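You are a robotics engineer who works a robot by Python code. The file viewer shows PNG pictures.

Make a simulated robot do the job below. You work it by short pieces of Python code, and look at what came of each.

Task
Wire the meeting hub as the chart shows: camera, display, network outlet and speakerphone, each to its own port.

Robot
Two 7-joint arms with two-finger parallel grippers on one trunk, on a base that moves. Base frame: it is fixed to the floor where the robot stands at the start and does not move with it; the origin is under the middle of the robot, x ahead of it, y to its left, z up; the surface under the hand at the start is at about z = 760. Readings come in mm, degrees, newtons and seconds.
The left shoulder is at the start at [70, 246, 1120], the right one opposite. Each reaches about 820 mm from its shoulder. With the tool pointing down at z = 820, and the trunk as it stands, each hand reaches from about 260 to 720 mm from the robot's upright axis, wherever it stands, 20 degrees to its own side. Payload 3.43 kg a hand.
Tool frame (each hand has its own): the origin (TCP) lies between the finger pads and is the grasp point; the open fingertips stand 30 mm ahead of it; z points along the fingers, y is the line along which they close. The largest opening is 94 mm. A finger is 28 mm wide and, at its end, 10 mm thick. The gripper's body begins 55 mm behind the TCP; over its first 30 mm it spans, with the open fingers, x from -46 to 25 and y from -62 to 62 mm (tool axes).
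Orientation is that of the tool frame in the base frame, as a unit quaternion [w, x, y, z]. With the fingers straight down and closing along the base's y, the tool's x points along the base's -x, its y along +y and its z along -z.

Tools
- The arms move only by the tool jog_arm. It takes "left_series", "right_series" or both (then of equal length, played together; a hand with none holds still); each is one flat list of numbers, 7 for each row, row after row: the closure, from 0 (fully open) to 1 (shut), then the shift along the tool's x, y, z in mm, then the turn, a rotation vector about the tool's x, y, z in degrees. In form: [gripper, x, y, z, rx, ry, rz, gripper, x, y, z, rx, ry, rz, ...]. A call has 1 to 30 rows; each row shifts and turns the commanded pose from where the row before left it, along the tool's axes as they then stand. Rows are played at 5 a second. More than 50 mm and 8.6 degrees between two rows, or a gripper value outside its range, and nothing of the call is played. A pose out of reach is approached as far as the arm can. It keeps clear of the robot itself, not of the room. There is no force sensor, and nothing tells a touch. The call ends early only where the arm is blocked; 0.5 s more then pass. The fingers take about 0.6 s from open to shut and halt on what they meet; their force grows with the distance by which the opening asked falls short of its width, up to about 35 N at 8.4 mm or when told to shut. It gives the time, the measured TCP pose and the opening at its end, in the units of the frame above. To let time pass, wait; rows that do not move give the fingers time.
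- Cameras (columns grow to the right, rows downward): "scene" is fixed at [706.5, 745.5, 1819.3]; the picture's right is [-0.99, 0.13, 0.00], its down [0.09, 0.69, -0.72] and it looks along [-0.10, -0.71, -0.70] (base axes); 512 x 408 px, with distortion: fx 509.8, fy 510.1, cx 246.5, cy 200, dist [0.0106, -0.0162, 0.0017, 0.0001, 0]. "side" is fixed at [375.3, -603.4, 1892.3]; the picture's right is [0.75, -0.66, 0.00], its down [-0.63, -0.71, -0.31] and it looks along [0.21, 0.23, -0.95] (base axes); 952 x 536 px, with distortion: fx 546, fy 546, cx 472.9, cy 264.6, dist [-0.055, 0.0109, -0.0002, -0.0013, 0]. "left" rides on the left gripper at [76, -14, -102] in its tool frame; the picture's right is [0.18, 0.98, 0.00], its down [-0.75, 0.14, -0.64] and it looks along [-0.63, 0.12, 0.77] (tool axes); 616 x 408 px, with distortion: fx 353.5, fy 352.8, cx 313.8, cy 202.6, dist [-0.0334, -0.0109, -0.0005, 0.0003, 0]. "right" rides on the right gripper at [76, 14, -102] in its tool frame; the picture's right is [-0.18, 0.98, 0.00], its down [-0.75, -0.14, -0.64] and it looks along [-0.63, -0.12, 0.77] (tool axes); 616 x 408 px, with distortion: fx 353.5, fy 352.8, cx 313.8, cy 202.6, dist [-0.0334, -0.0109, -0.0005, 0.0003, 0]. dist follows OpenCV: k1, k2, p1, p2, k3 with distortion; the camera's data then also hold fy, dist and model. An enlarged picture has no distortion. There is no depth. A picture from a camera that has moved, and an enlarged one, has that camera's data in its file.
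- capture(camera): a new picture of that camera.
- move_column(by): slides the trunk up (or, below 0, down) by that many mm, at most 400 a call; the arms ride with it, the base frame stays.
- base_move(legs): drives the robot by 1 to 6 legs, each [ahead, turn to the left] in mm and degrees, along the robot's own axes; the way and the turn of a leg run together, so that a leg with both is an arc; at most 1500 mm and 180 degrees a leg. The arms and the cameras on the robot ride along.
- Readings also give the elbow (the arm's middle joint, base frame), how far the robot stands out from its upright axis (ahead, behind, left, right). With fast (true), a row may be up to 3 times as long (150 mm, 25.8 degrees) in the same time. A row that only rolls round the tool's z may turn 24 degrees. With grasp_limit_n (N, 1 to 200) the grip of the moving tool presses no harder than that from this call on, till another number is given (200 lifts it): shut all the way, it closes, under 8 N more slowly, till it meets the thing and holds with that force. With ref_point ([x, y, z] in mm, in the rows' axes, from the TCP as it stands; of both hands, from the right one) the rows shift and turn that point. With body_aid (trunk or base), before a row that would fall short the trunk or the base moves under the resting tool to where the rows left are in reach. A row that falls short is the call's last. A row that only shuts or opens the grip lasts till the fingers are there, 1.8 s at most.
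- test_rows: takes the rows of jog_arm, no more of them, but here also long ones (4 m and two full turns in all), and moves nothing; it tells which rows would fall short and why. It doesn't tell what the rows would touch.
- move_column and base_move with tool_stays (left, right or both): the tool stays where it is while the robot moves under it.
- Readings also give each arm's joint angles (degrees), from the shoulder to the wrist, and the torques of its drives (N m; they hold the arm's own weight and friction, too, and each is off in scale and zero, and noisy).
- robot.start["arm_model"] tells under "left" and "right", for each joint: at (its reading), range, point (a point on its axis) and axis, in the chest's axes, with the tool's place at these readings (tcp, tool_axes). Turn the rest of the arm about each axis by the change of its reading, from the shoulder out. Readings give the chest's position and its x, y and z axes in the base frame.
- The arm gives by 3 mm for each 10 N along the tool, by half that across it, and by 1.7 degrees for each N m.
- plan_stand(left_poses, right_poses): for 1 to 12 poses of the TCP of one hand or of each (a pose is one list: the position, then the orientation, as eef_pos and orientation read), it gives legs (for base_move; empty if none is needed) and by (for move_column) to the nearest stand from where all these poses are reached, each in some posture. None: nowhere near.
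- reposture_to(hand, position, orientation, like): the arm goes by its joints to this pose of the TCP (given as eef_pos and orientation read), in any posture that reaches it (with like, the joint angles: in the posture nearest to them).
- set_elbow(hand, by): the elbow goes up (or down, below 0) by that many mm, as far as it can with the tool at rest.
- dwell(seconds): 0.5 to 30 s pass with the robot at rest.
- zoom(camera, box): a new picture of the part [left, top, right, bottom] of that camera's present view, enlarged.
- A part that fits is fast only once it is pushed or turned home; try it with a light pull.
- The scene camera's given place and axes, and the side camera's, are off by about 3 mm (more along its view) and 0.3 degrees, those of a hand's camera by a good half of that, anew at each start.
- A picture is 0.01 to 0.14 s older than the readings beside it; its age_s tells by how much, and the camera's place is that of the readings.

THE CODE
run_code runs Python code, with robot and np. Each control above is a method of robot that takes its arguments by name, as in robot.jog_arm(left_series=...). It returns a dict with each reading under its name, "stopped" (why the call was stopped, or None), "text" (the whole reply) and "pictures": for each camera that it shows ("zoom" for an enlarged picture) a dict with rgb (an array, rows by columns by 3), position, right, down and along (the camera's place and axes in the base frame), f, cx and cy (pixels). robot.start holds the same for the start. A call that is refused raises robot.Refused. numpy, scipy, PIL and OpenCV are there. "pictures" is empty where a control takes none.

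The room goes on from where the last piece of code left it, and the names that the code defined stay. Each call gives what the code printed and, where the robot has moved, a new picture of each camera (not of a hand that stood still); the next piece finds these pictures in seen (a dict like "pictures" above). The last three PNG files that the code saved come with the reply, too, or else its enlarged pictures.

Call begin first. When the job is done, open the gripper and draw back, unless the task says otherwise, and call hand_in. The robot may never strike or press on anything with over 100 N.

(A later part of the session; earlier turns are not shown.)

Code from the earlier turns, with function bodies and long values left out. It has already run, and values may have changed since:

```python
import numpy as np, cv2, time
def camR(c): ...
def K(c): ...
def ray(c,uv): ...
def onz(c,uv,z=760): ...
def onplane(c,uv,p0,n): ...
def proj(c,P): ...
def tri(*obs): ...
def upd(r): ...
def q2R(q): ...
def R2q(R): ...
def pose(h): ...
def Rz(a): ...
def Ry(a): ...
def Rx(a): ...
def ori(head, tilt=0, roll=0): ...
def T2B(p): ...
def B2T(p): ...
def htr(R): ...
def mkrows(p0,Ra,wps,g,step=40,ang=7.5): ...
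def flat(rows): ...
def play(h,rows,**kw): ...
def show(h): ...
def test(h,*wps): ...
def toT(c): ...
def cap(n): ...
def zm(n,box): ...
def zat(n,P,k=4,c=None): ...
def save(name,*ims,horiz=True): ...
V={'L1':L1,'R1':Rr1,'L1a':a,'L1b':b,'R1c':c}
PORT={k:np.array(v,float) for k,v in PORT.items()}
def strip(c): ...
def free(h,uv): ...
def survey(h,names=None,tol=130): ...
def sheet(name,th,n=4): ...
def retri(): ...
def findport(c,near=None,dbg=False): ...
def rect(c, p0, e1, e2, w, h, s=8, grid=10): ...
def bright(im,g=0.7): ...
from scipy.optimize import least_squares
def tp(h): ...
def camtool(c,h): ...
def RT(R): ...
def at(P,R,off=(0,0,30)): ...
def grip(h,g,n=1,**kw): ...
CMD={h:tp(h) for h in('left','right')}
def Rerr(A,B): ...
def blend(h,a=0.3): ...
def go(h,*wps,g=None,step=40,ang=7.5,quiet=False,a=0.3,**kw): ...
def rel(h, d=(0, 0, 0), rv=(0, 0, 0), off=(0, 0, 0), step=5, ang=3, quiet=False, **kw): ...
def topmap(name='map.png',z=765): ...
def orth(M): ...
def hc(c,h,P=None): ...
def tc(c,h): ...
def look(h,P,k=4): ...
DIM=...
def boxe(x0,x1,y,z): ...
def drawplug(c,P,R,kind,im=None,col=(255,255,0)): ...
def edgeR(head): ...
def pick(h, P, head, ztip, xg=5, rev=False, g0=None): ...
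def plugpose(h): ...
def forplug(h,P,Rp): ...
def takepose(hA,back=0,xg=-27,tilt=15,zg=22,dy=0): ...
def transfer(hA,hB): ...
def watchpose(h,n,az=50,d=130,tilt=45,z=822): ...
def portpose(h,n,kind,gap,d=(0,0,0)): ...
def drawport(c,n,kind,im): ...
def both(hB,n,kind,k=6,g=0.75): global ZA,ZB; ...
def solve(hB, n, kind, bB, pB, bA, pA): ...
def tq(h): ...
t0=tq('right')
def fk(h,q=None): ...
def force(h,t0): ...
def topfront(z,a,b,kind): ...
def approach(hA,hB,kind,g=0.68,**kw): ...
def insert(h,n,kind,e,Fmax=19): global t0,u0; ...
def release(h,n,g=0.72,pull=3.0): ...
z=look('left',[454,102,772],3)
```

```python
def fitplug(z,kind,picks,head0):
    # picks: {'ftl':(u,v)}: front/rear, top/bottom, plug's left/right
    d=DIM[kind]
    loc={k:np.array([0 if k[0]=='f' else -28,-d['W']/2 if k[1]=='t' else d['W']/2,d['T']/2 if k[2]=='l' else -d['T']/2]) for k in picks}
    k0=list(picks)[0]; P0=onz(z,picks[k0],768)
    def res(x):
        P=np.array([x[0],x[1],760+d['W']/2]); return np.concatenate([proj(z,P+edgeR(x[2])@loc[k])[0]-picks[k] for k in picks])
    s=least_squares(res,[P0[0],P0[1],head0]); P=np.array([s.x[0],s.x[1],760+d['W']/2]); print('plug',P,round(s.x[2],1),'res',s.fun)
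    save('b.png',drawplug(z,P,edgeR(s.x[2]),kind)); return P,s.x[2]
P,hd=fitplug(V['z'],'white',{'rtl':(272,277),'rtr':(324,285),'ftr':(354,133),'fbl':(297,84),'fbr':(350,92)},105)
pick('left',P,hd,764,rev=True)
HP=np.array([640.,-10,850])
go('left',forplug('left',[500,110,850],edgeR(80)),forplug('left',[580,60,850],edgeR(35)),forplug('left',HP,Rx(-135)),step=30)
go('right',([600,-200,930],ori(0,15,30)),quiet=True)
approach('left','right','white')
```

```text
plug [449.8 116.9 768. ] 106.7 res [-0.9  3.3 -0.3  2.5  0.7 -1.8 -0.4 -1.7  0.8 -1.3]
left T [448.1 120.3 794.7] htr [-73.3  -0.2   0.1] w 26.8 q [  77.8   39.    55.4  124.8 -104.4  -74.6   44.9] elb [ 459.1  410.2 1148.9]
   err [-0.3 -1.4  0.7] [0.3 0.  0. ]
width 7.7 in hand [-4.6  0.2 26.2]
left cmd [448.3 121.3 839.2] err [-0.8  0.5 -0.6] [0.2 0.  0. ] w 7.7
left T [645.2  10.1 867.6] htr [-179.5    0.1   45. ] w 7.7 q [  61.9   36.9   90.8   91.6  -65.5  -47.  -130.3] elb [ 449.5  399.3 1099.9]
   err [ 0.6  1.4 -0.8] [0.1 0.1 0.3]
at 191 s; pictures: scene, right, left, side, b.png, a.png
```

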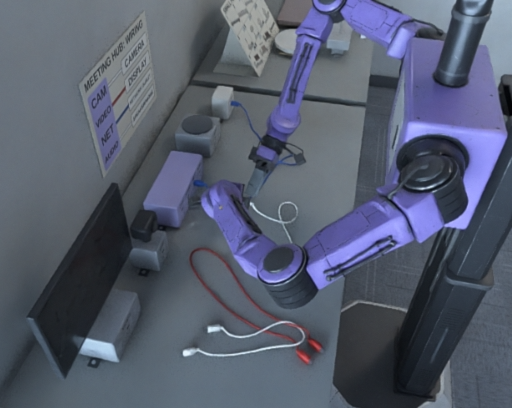

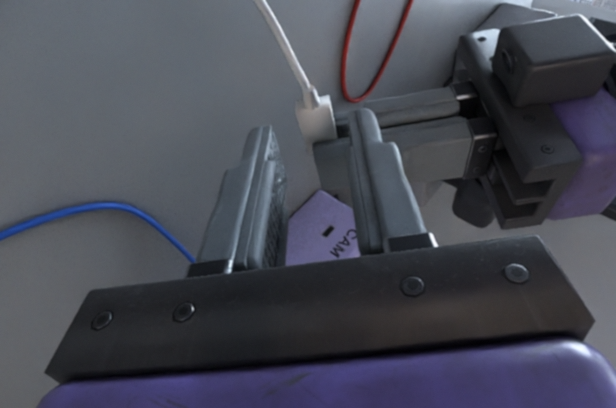

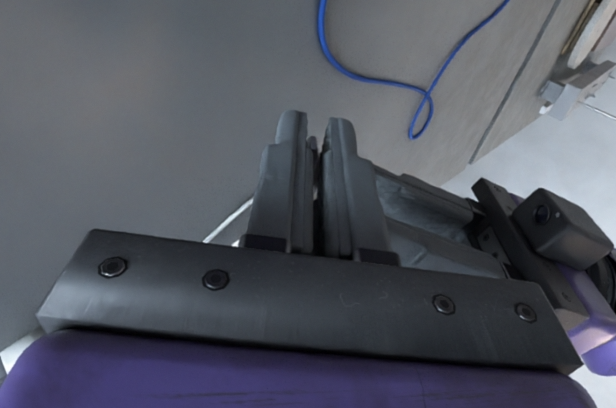

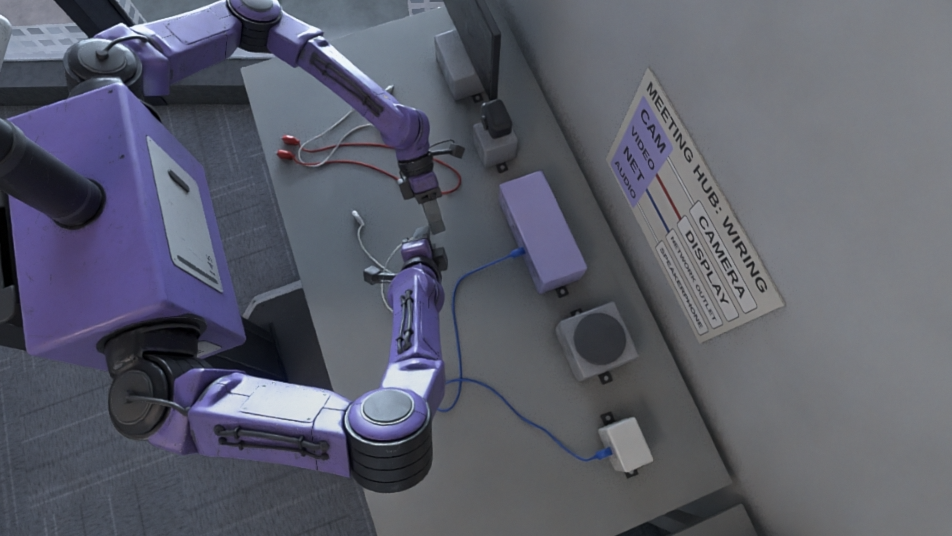

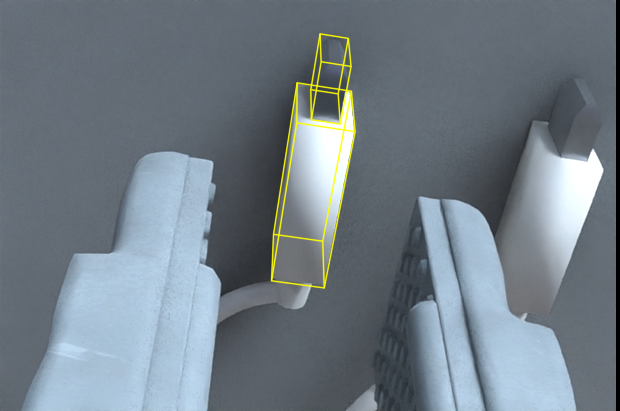

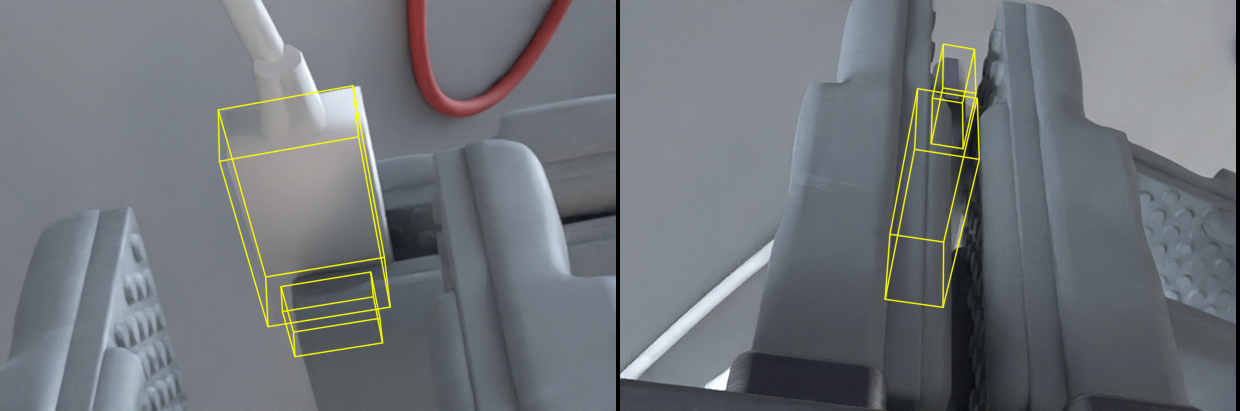

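```python
go('right',takepose('left',0,dy=0.5,xg=-27.7),step=8)
transfer('left','right')
go('left',([640,90,920],ori(-180,0,15)),([630,100,920],ori(-100,0)),([630,90,910],ori(-30,15)),g=0.45,quiet=True)
go('right',portpose('right','hAUD','white',80,(0,0,35)),portpose('right','hAUD','white',40,(0,0,5)),step=25)
P,Rp=plugpose('right')
test('left',watchpose('left','hAUD',az=42,d=190,z=880),watchpose('left','hAUD',az=42,d=150,z=835))
```

```text
right T [608.6 -22.7 865.9] htr [-0.2 14.8 45. ] w 30.0 q [101.6  28.2  36.5 110.5 -37.7  11.2  18.4] elb [ 493.6 -366.8 1248.3]
   err [1.7 1.6 0.7] [-0.1  0.1 -0.2]
B width 14.6
left cmd [650.7  40.9 900. ] err [-0.5  0.2 -0.5] [0.  0.1 0.2] w 26.6
B width 14.5 [-26.3   0.   28.9]
right T [ 724.1 -158.   829.6] htr [ 0.1 15.2 -0.1] w 14.5 q [107.9 -10.1   3.6  83.1 -15.  -11.7  31. ] elb [ 509.8 -192.  1305.9]
   err [ 1.5 -0.7 -1.5] [-0.1 -0.2  0.1]
every row is in reach
at 203 s; pictures: scene, right, left, side
```

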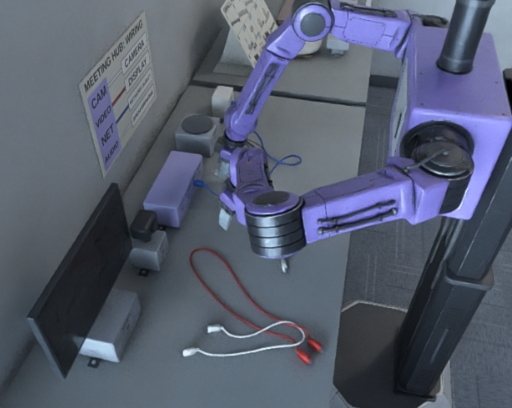

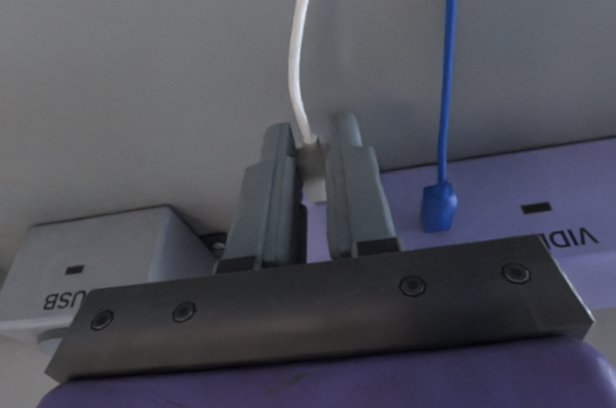

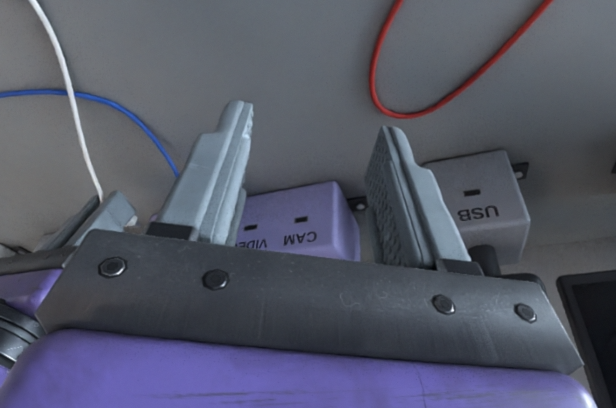

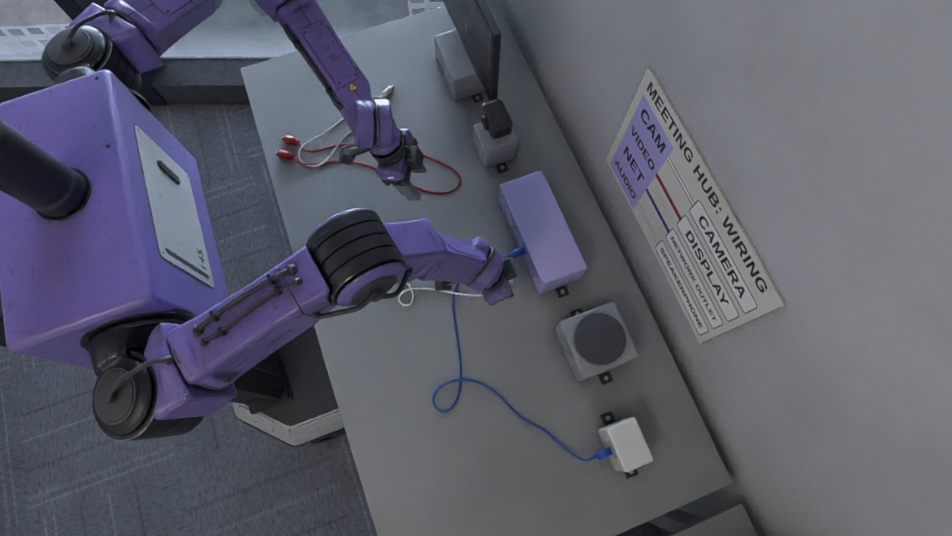

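```python
go('left',watchpose('left','hAUD',az=45,d=200,z=880),watchpose('left','hAUD',az=45,d=155,z=835),step=25)
go('right',portpose('right','hAUD','white',20),portpose('right','hAUD','white',7),step=8)
both('right','hAUD','white')
```

```text
left T [695.  -47.6 835.1] htr [-44.9  44.9   0.1] w 51.7 q [  69.9   20.3   70.4   86.5 -144.2  -34.4   69.8] elb [ 490.1  322.8 1128.6]
   err [0.1 0.1 0.1] [ 0.1 -0.   0.1]
right T [ 755.8 -157.1  825.4] htr [ 0.1 15.1 -0. ] w 14.5 q [105.5  -7.8   5.1  75.  -13.6 -18.8  30.5] elb [ 514.4 -202.5 1283.3]
   err [ 0.2  0.2 -0.7] [-0.  -0.1  0.1]
at 207 s; pictures: scene, right, left, side, a.png, b.png, c.png
```

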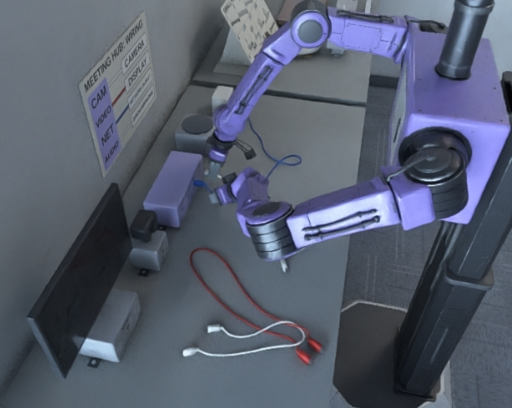

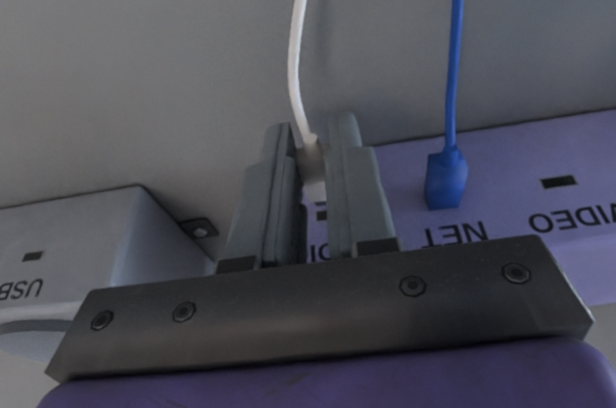

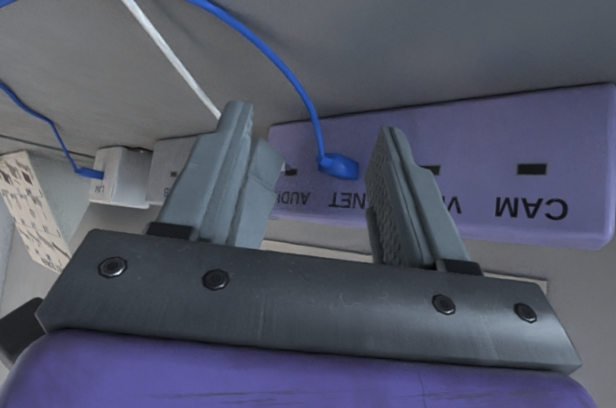

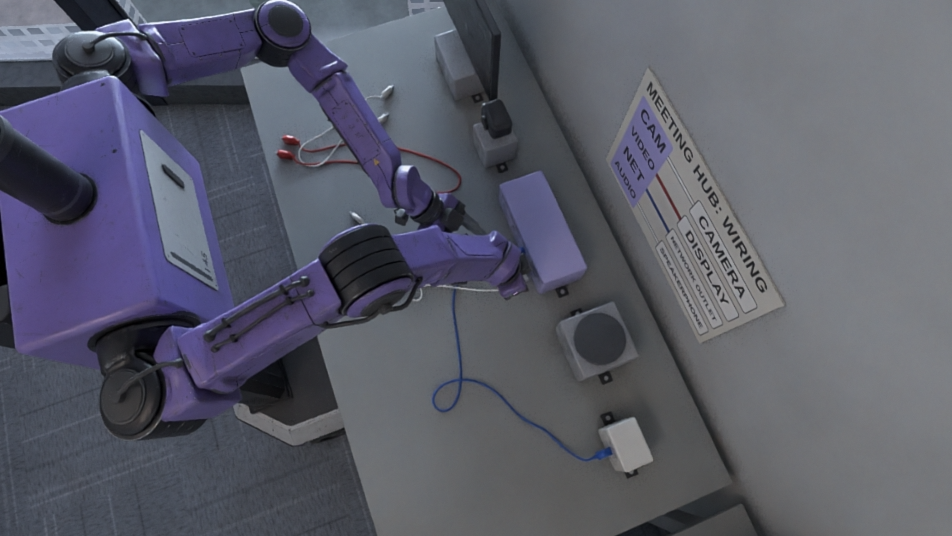

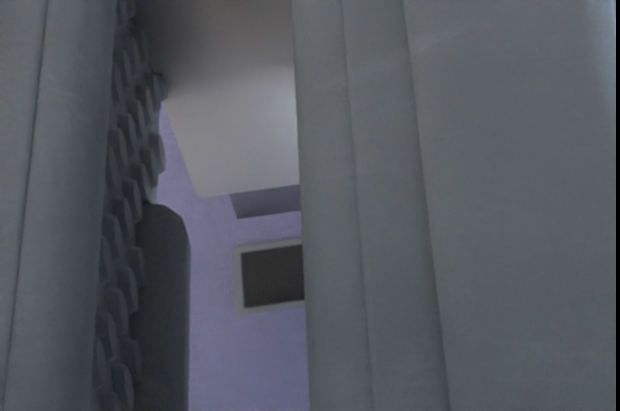

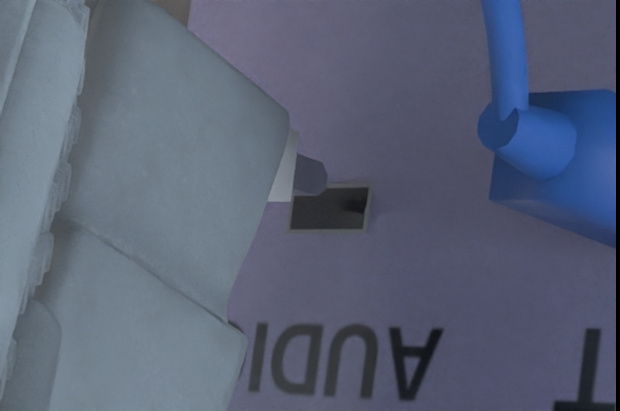

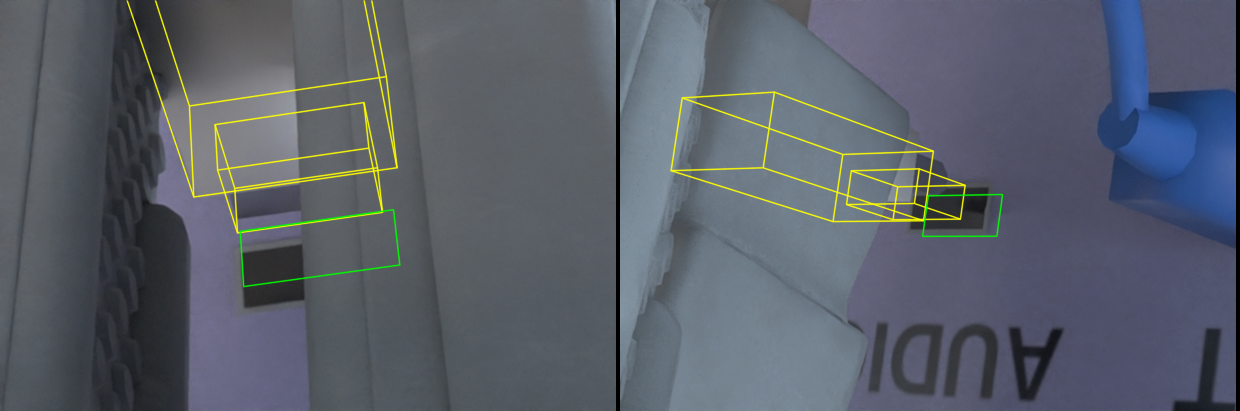

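```python
DIM['white']['l']=8.5
e=solve('right','hAUD','white',{(-1,1):(199,197)},{(-1,1):(245,308),(-1,-1):(241,252)},{(1,-1):(298,133),(1,1):(291,201)},{(1,-1):(368,188),(1,1):(363,228),(-1,1):(291,229)})
rel('right',[-e[0]-3,-e[1],-e[2]],step=2)
both('right','hAUD','white')
```

```text
body [[6.0, 0.0]] slot [[2.0, 22.0], [1.0, 21.0]]
 body [[-15.0, -18.0], [-12.0, -19.0]] slot [[-14.0, -6.0], [-13.0, -8.0], [-11.0, -7.0]]
delta [-1.02, 0.6, -1.33] resid px [ 0.3  0.5 -0.5 -0.8] tip minus slot [-8.46, 0.68, -1.52]
right cmd [ 761.1 -157.9  827.4] err [0.8 0.8 0.1] [-0.1 -0.1  0. ] w 14.5
at 208 s; pictures: scene, right, side, a.png, b.png, c.png
```

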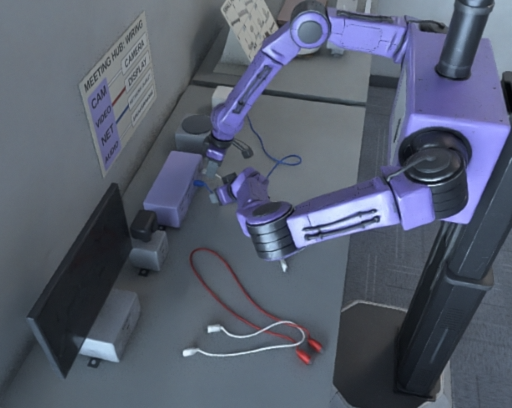

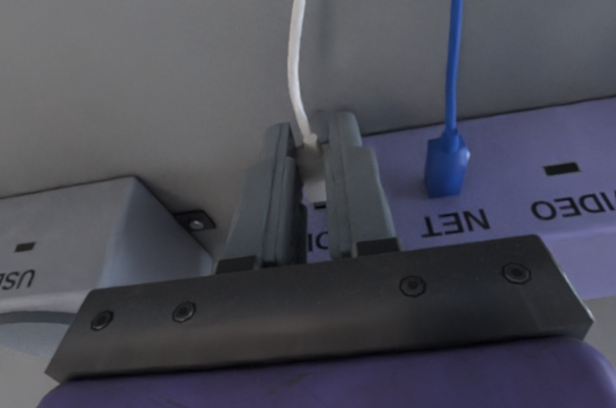

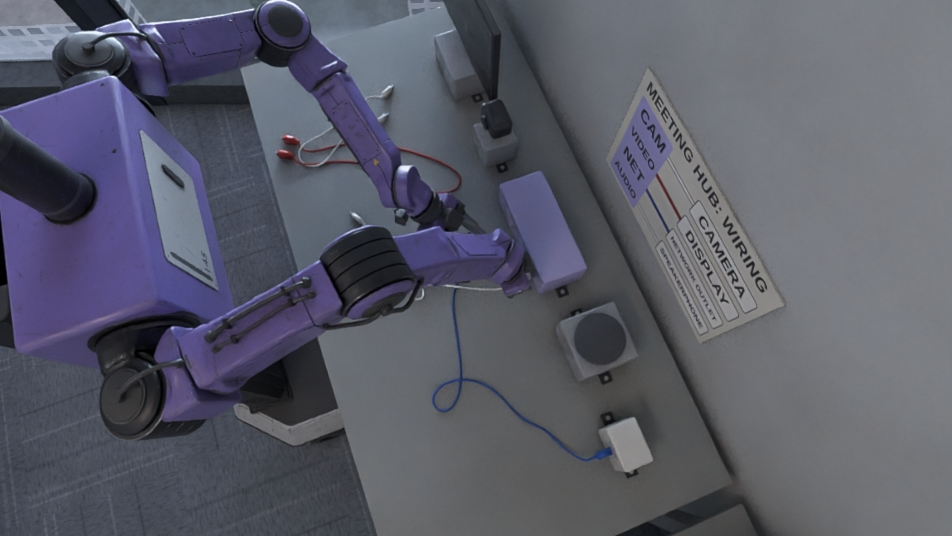

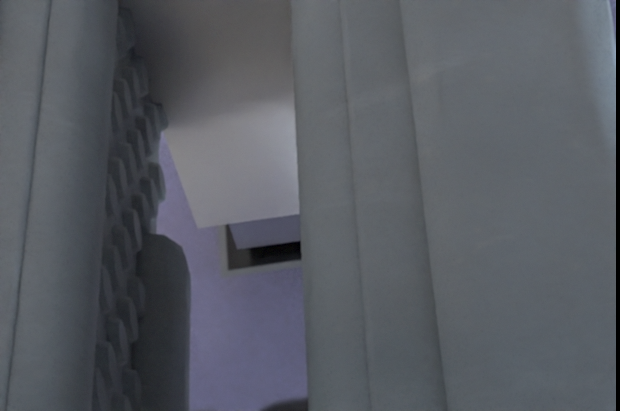

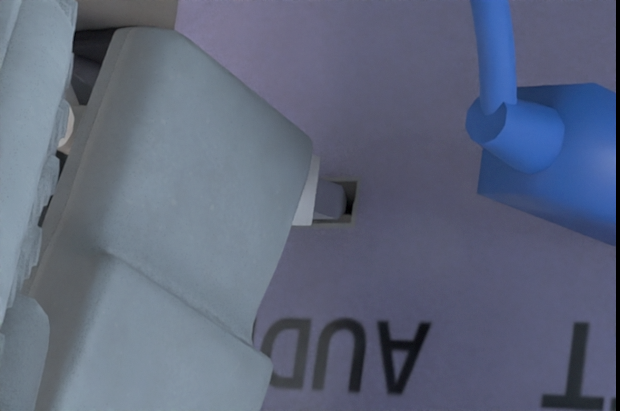

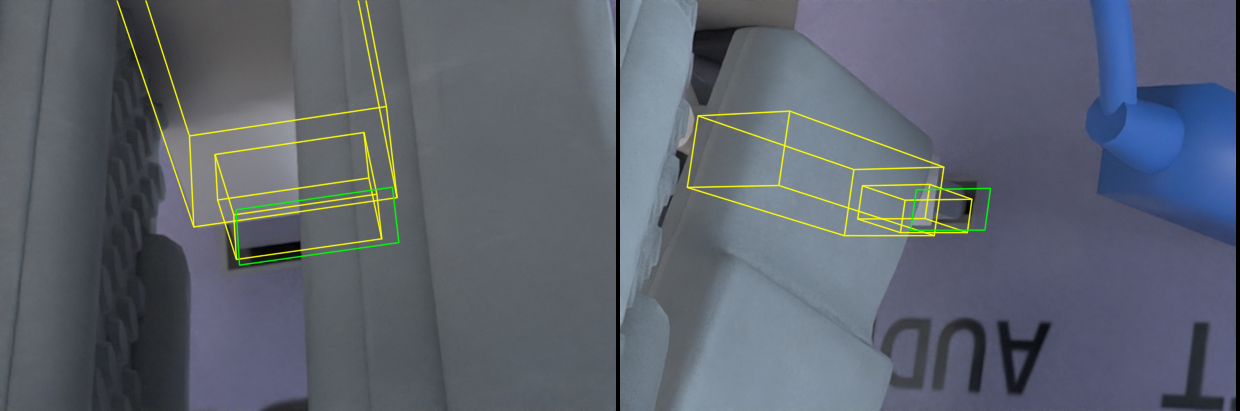

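```python
e=solve('right','hAUD','white',{(-1,1):(199,227)},{(-1,1):(229,270)},{(1,-1):(320,156),(1,1):(312,225)},{(1,-1):(357,182),(1,1):(352,222)})
insert('right','hAUD','white',e)
```

```text
body [[6.0, 1.0]] slot [[-10.0, 5.0]]
 body [[-3.0, -11.0], [-2.0, -10.0]] slot [[-13.0, -6.0], [-12.0, -8.0]]
delta [0.49, 1.28, -0.6] resid px [ 0.1  0.2 -0.3 -0.4] tip minus slot [-1.49, 0.68, 0.73]
cmd depth 1.0  read -0.3  fk 0.8 F [0.9 0.3 0.9]
cmd depth 3.0  read 1.7  fk 2.1 F [ 2.6 -0.4  0.6]
cmd depth 5.0  read 3.4  fk 2.8 F [ 4.7 -0.1 -0.1]
cmd depth 7.0  read 3.1  fk 4.2 F [ 5.3 -0.2  0.2]
cmd depth 9.0  read 5.1  fk 4.7 F [8.7 0.5 0.4]
cmd depth 11.0  read 7.7  fk 8.5 F [ 7.   0.4 -0.5]
cmd depth 13.0  read 8.8  fk 9.9 F [ 8.6  0.5 -0.3]
cmd depth 15.0  read 8.8  fk 9.7 F [10.7 -0.1 -0.4]
cmd depth 17.0  read 9.0  fk 8.1 F [14.   0.5 -0.8]
cmd depth 19.0  read 9.1  fk 10.3 F [17.5  0.3 -1.1]
cmd depth 21.0  read 9.1  fk 9.6 F [20.9  0.7 -0.7]
at 216 s; pictures: scene, right, left, side, a.png
```

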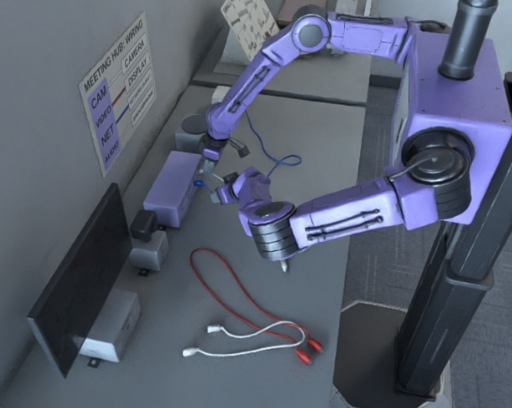

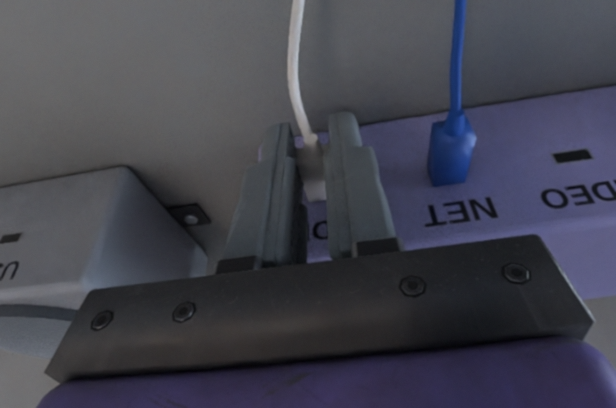

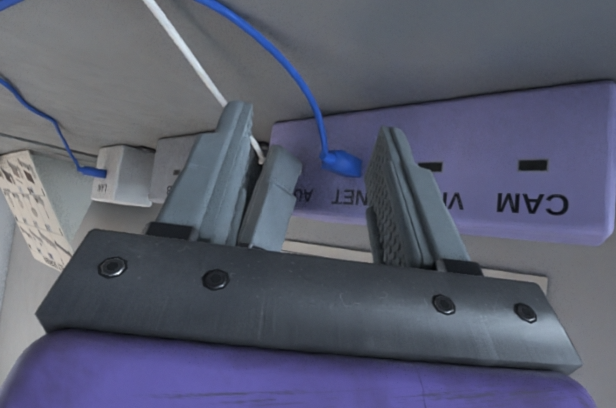

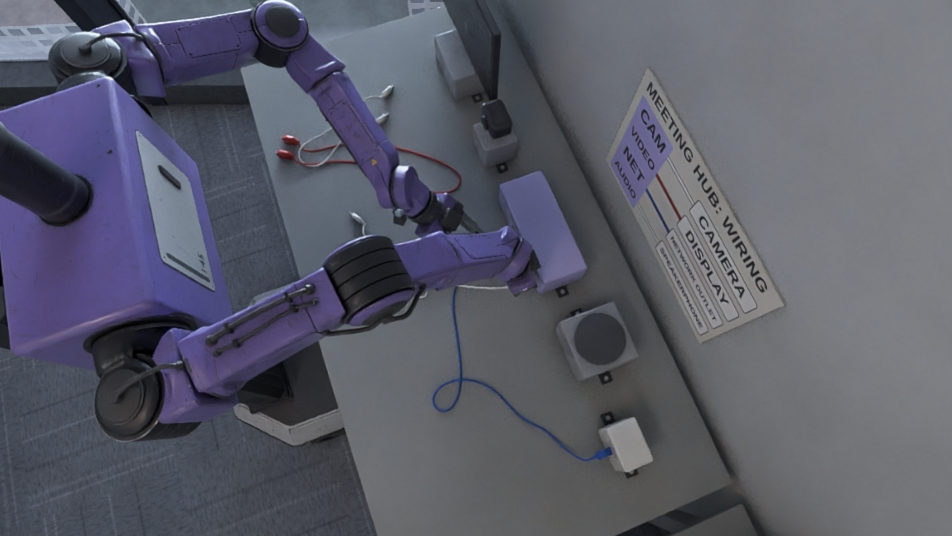

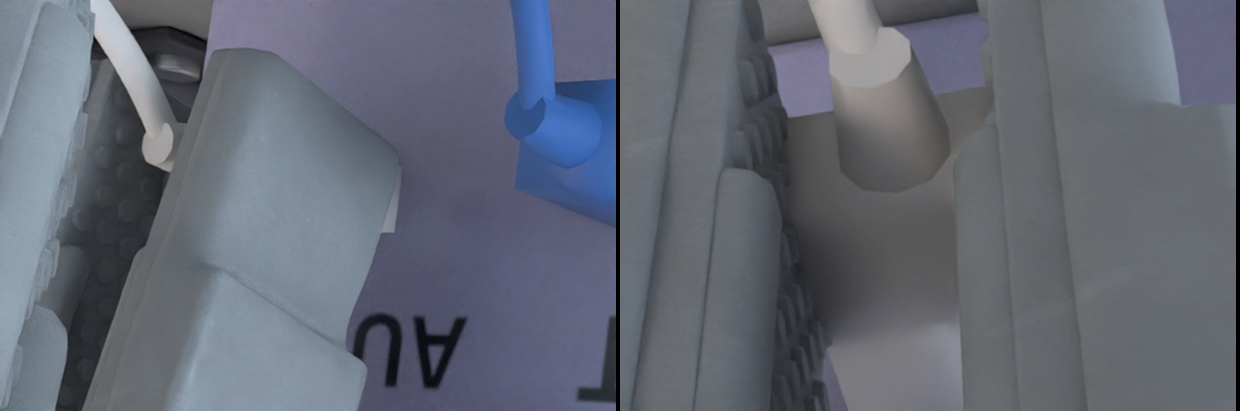

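```python
release('right','hAUD')
go('right',([700,-200,920],ori(0,15)),([620,-280,940],ori(0,15,20)),quiet=True)
go('left',([620,30,900],ori(-50,25)),at([492,110,850],ori(-65)),at([492,110,797],ori(-65)),g=0.72)
z=look('left',[490,108,772],3); V['z']=z
save('b.png',bright(z,0.9))
```

```text
eased: moved -0.4 F [1.6 0.4 1.9]
pulled: moved -0.4 F [-2.1  0.1  2. ]
right cmd [ 761.9 -158.5  865.4] err [ 1.2  0.4 -1.3] [-0.  -0.   0.1] w 27.1
left T [492.7 109.7 827.5] htr [-65.2   0.1  -0.1] w 26.7 q [ 94.4  31.   47.9 121.5 -92.6 -63.7  47.4] elb [ 490.6  380.7 1218.2]
   err [ 0.7 -0.3  0.5] [-0.1  0.  -0.2]
at 226 s; pictures: scene, right, left, side, a.png, b.png
```

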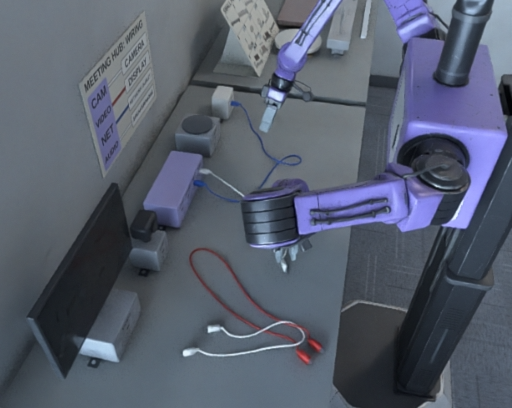

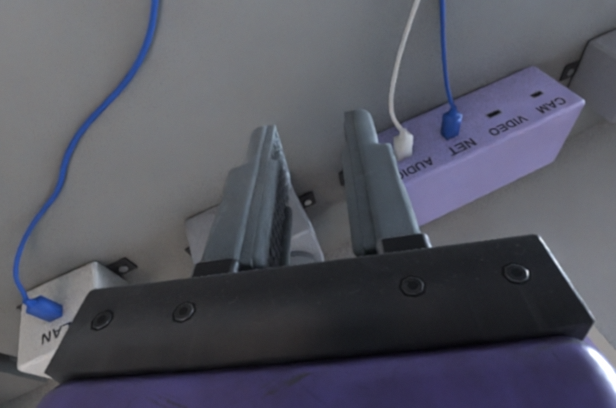

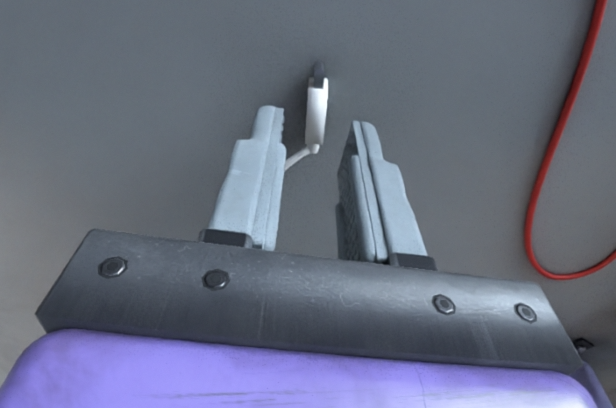

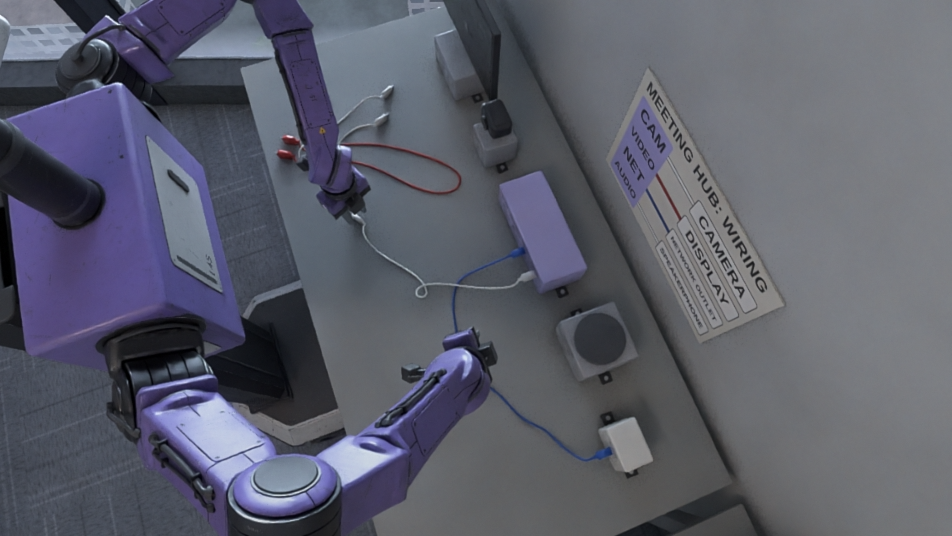

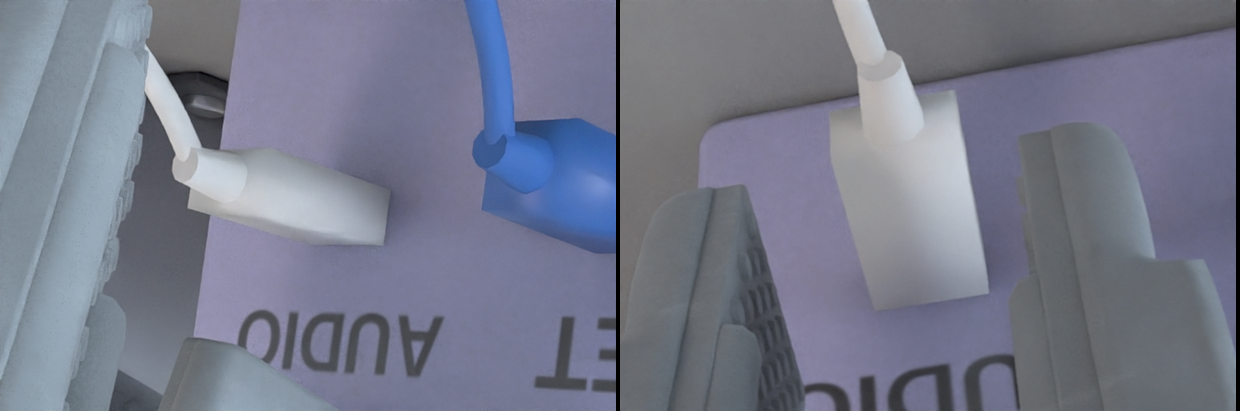

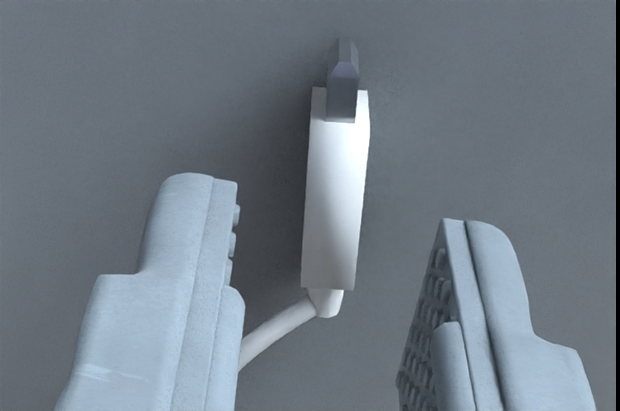

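```python
P,hd=fitplug(V['z'],'white',{'rtl':(302,287),'rtr':(354,290),'ftr':(370,130),'fbl':(313,87),'fbr':(367,90)},120)
pick('left',P,hd,764,rev=True)
HP=np.array([640.,-30,850])
go('left',forplug('left',[530,90,840],edgeR(90)),forplug('left',[590,40,850],edgeR(40)),forplug('left',HP,Rx(-135)),step=30)
go('right',([600,-210,930],ori(0,15,30)),quiet=True)
approach('left','right','white')
```

```text
plug [485.5 123.2 768. ] 121.7 res [-1.   1.2  0.8  1.4  0.6 -0.8 -1.  -1.   0.5 -0.2]
left T [483.4 127.8 793.1] htr [-58.4   0.1  -0.1] w 26.7 q [ 90.7  31.9  44.5 119.8 -99.7 -60.3  54.3] elb [ 483.6  382.6 1203.4]
   err [ 0.6  0.3 -0.9] [-0.1  0.  -0.1]
width 7.8 in hand [-5.  -0.2 25.7]
left cmd [483.  127.6 838.7] err [-1.9  0.2 -0.1] [-0.2  0.1 -0.1] w 7.8
left T [645.3 -11.4 867.8] htr [179.8  -0.3  45.2] w 7.8 q [  67.6   33.8   83.7   90.5  -63.1  -41.8 -131. ] elb [ 464.7  384.5 1114. ]
   err [ 0.3  0.5 -0.5] [-0.2 -0.2  0.1]
at 237 s; pictures: scene, right, left, side, b.png, a.png
```

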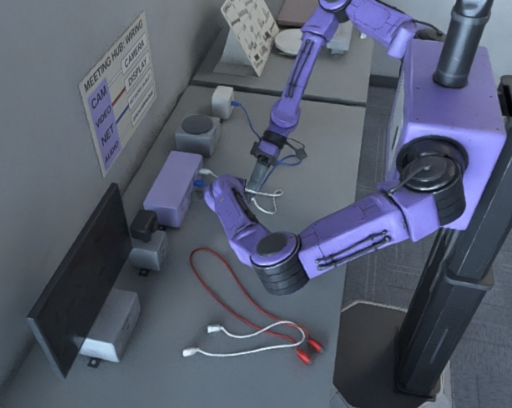

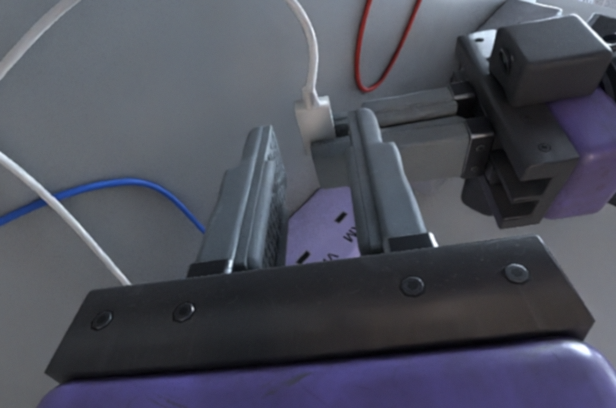

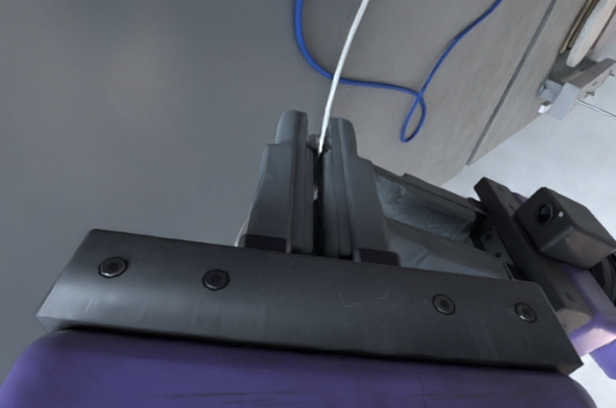

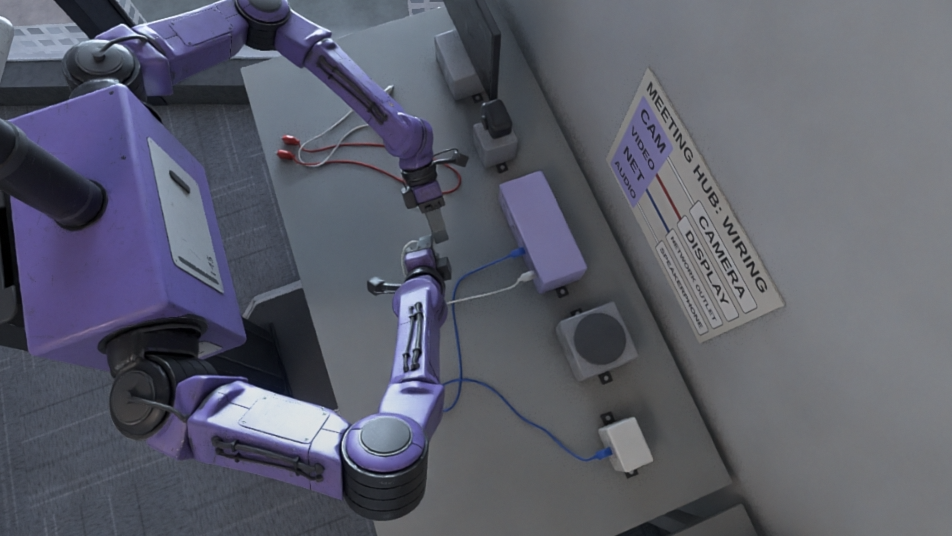

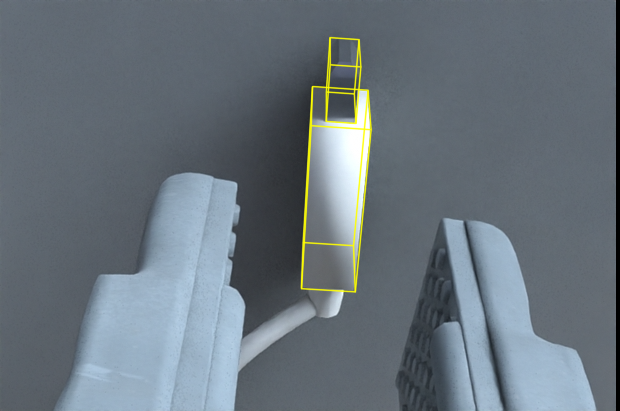

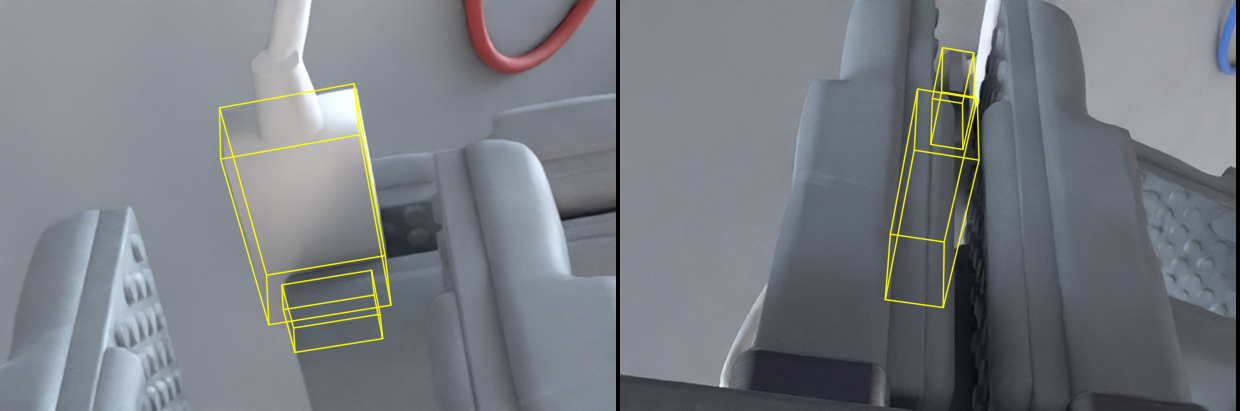

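```python
go('right',takepose('left',0,dy=0.0,xg=-27.7),step=8)
transfer('left','right')
go('left',([640,70,920],ori(-180,0,15)),([630,80,920],ori(-100,0)),([630,60,910],ori(-40,20)),g=0.45,quiet=True)
go('right',forplug('right',[650,-150,860],Rx(180)),portpose('right','spk','white',100,(0,0,40)),portpose('right','spk','white',40,(0,0,5)),step=25)
test('left',watchpose('left','spk',az=55,d=260,z=890),watchpose('left','spk',az=55,d=170,z=845))
go('left',watchpose('left','spk',az=55,d=260,z=890),watchpose('left','spk',az=55,d=170,z=845),step=25)
go('right',portpose('right','spk','white',20),portpose('right','spk','white',7),step=8)
both('right','spk','white')
```

```text
right T [607.6 -43.1 866.3] htr [-0.1 14.8 44.8] w 29.9 q [ 99.9  35.   39.1 111.7 -24.3   6.8   1.6] elb [ 483.4 -397.3 1234.5]
   err [0.9 1.8 1.4] [-0.1  0.2  0. ]
B width 15.1
left cmd [651.  20. 900.] err [ 0.2  0.4 -0.5] [-0.  -0.1  0.1] w 26.8
B width 15.1 [-26.5   0.   29. ]
right T [ 723.4 -333.7  828.9] htr [ 0.1 14.9  0.2] w 15.1 q [113.3  16.1   0.4  86.8  -9.7 -13.4   0.6] elb [ 499.5 -324.8 1304.6]
   err [ 0.6 -0.4 -2.3] [0.2 0.  0.1]
every row is in reach
left T [ 705.9 -193.1  844.4] htr [-55.1  44.8  -0. ] w 52.2 q [  81.   -10.    55.9   60.  -114.2  -19.8   52.5] elb [ 505.5  172.9 1155.7]
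   err [-1.1  1.  -0.6] [ 0.2  0.1 -0.1]
right T [ 755.7 -334.8  826.3] htr [ 0.1 14.9  0.2] w 15.1 q [108.8  15.8   2.8  77.1  -7.8 -19.8   1.8] elb [ 504.5 -320.6 1279.3]
   err [-0.2 -1.5  0.1] [0.2 0.  0.1]
at 256 s; pictures: scene, right, left, side, a.png, b.png, c.png
```

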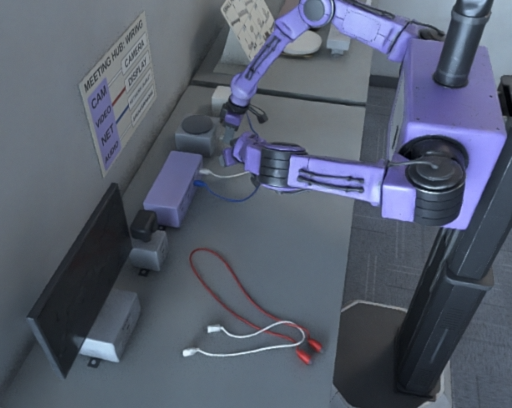

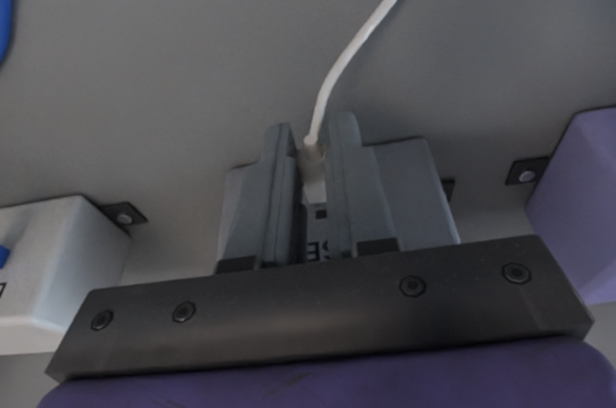

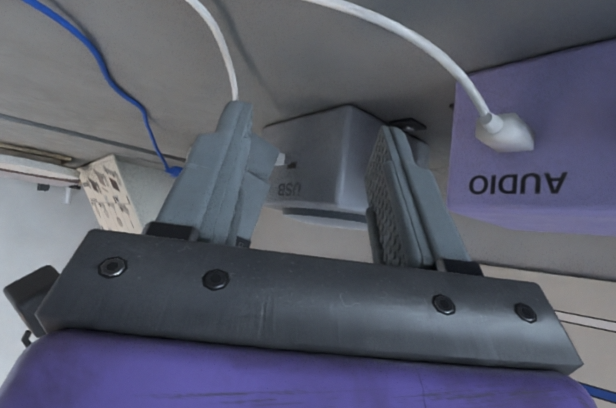

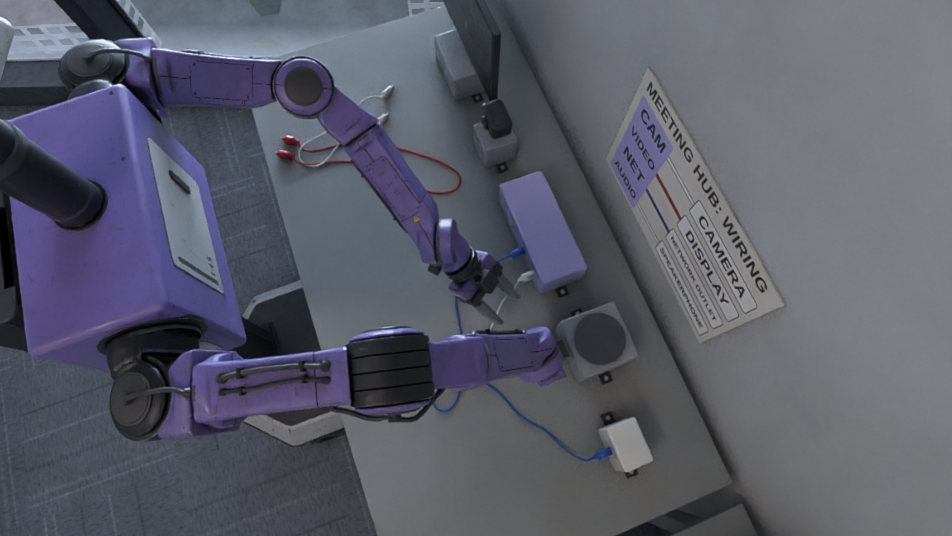

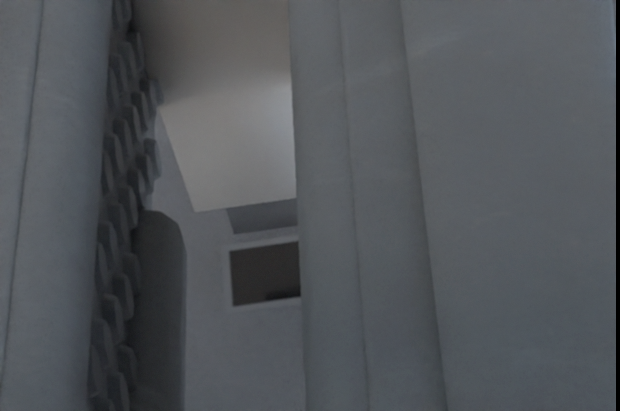

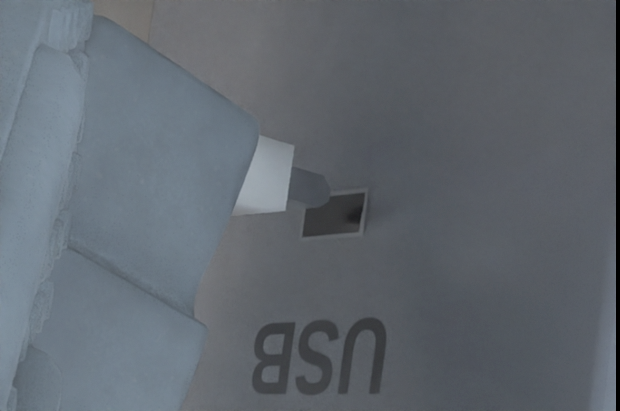

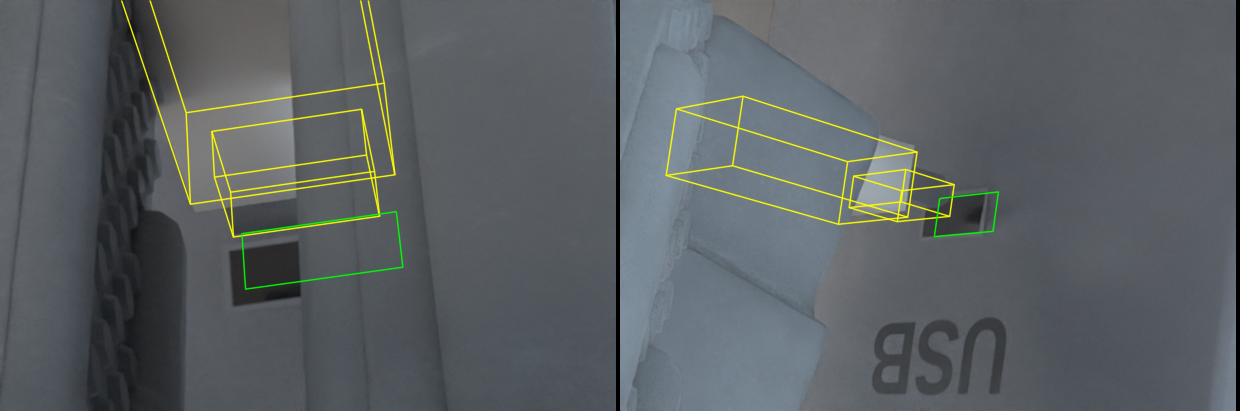

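```python
e=solve('right','spk','white',{(-1,1):(195,212)},{(-1,1):(233,306),(-1,-1):(230,251)},{(1,-1):(294,146),(1,1):(286,210)},{(1,-1):(365,192),(1,1):(359,232),(-1,1):(303,237)})
rel('right',[-e[0]-3.5,-e[1],-e[2]*0.8],step=2)
both('right','spk','white')
```

```text
body [[5.0, 8.0]] slot [[-12.0, 17.0], [-11.0, 18.0]]
 body [[-3.0, -6.0], [-1.0, -7.0]] slot [[-13.0, 1.0], [-14.0, 1.0], [-11.0, 1.0]]
delta [0.55, 1.41, -1.14] resid px [ 0.2  0.5 -0.5 -0.8] tip minus slot [-6.51, 1.0, -1.1]
right cmd [ 758.8 -334.8  827.1] err [-0.3  1.4 -0.3] [0.1 0.  0.1] w 15.1
at 257 s; pictures: scene, side, a.png, b.png, c.png
```

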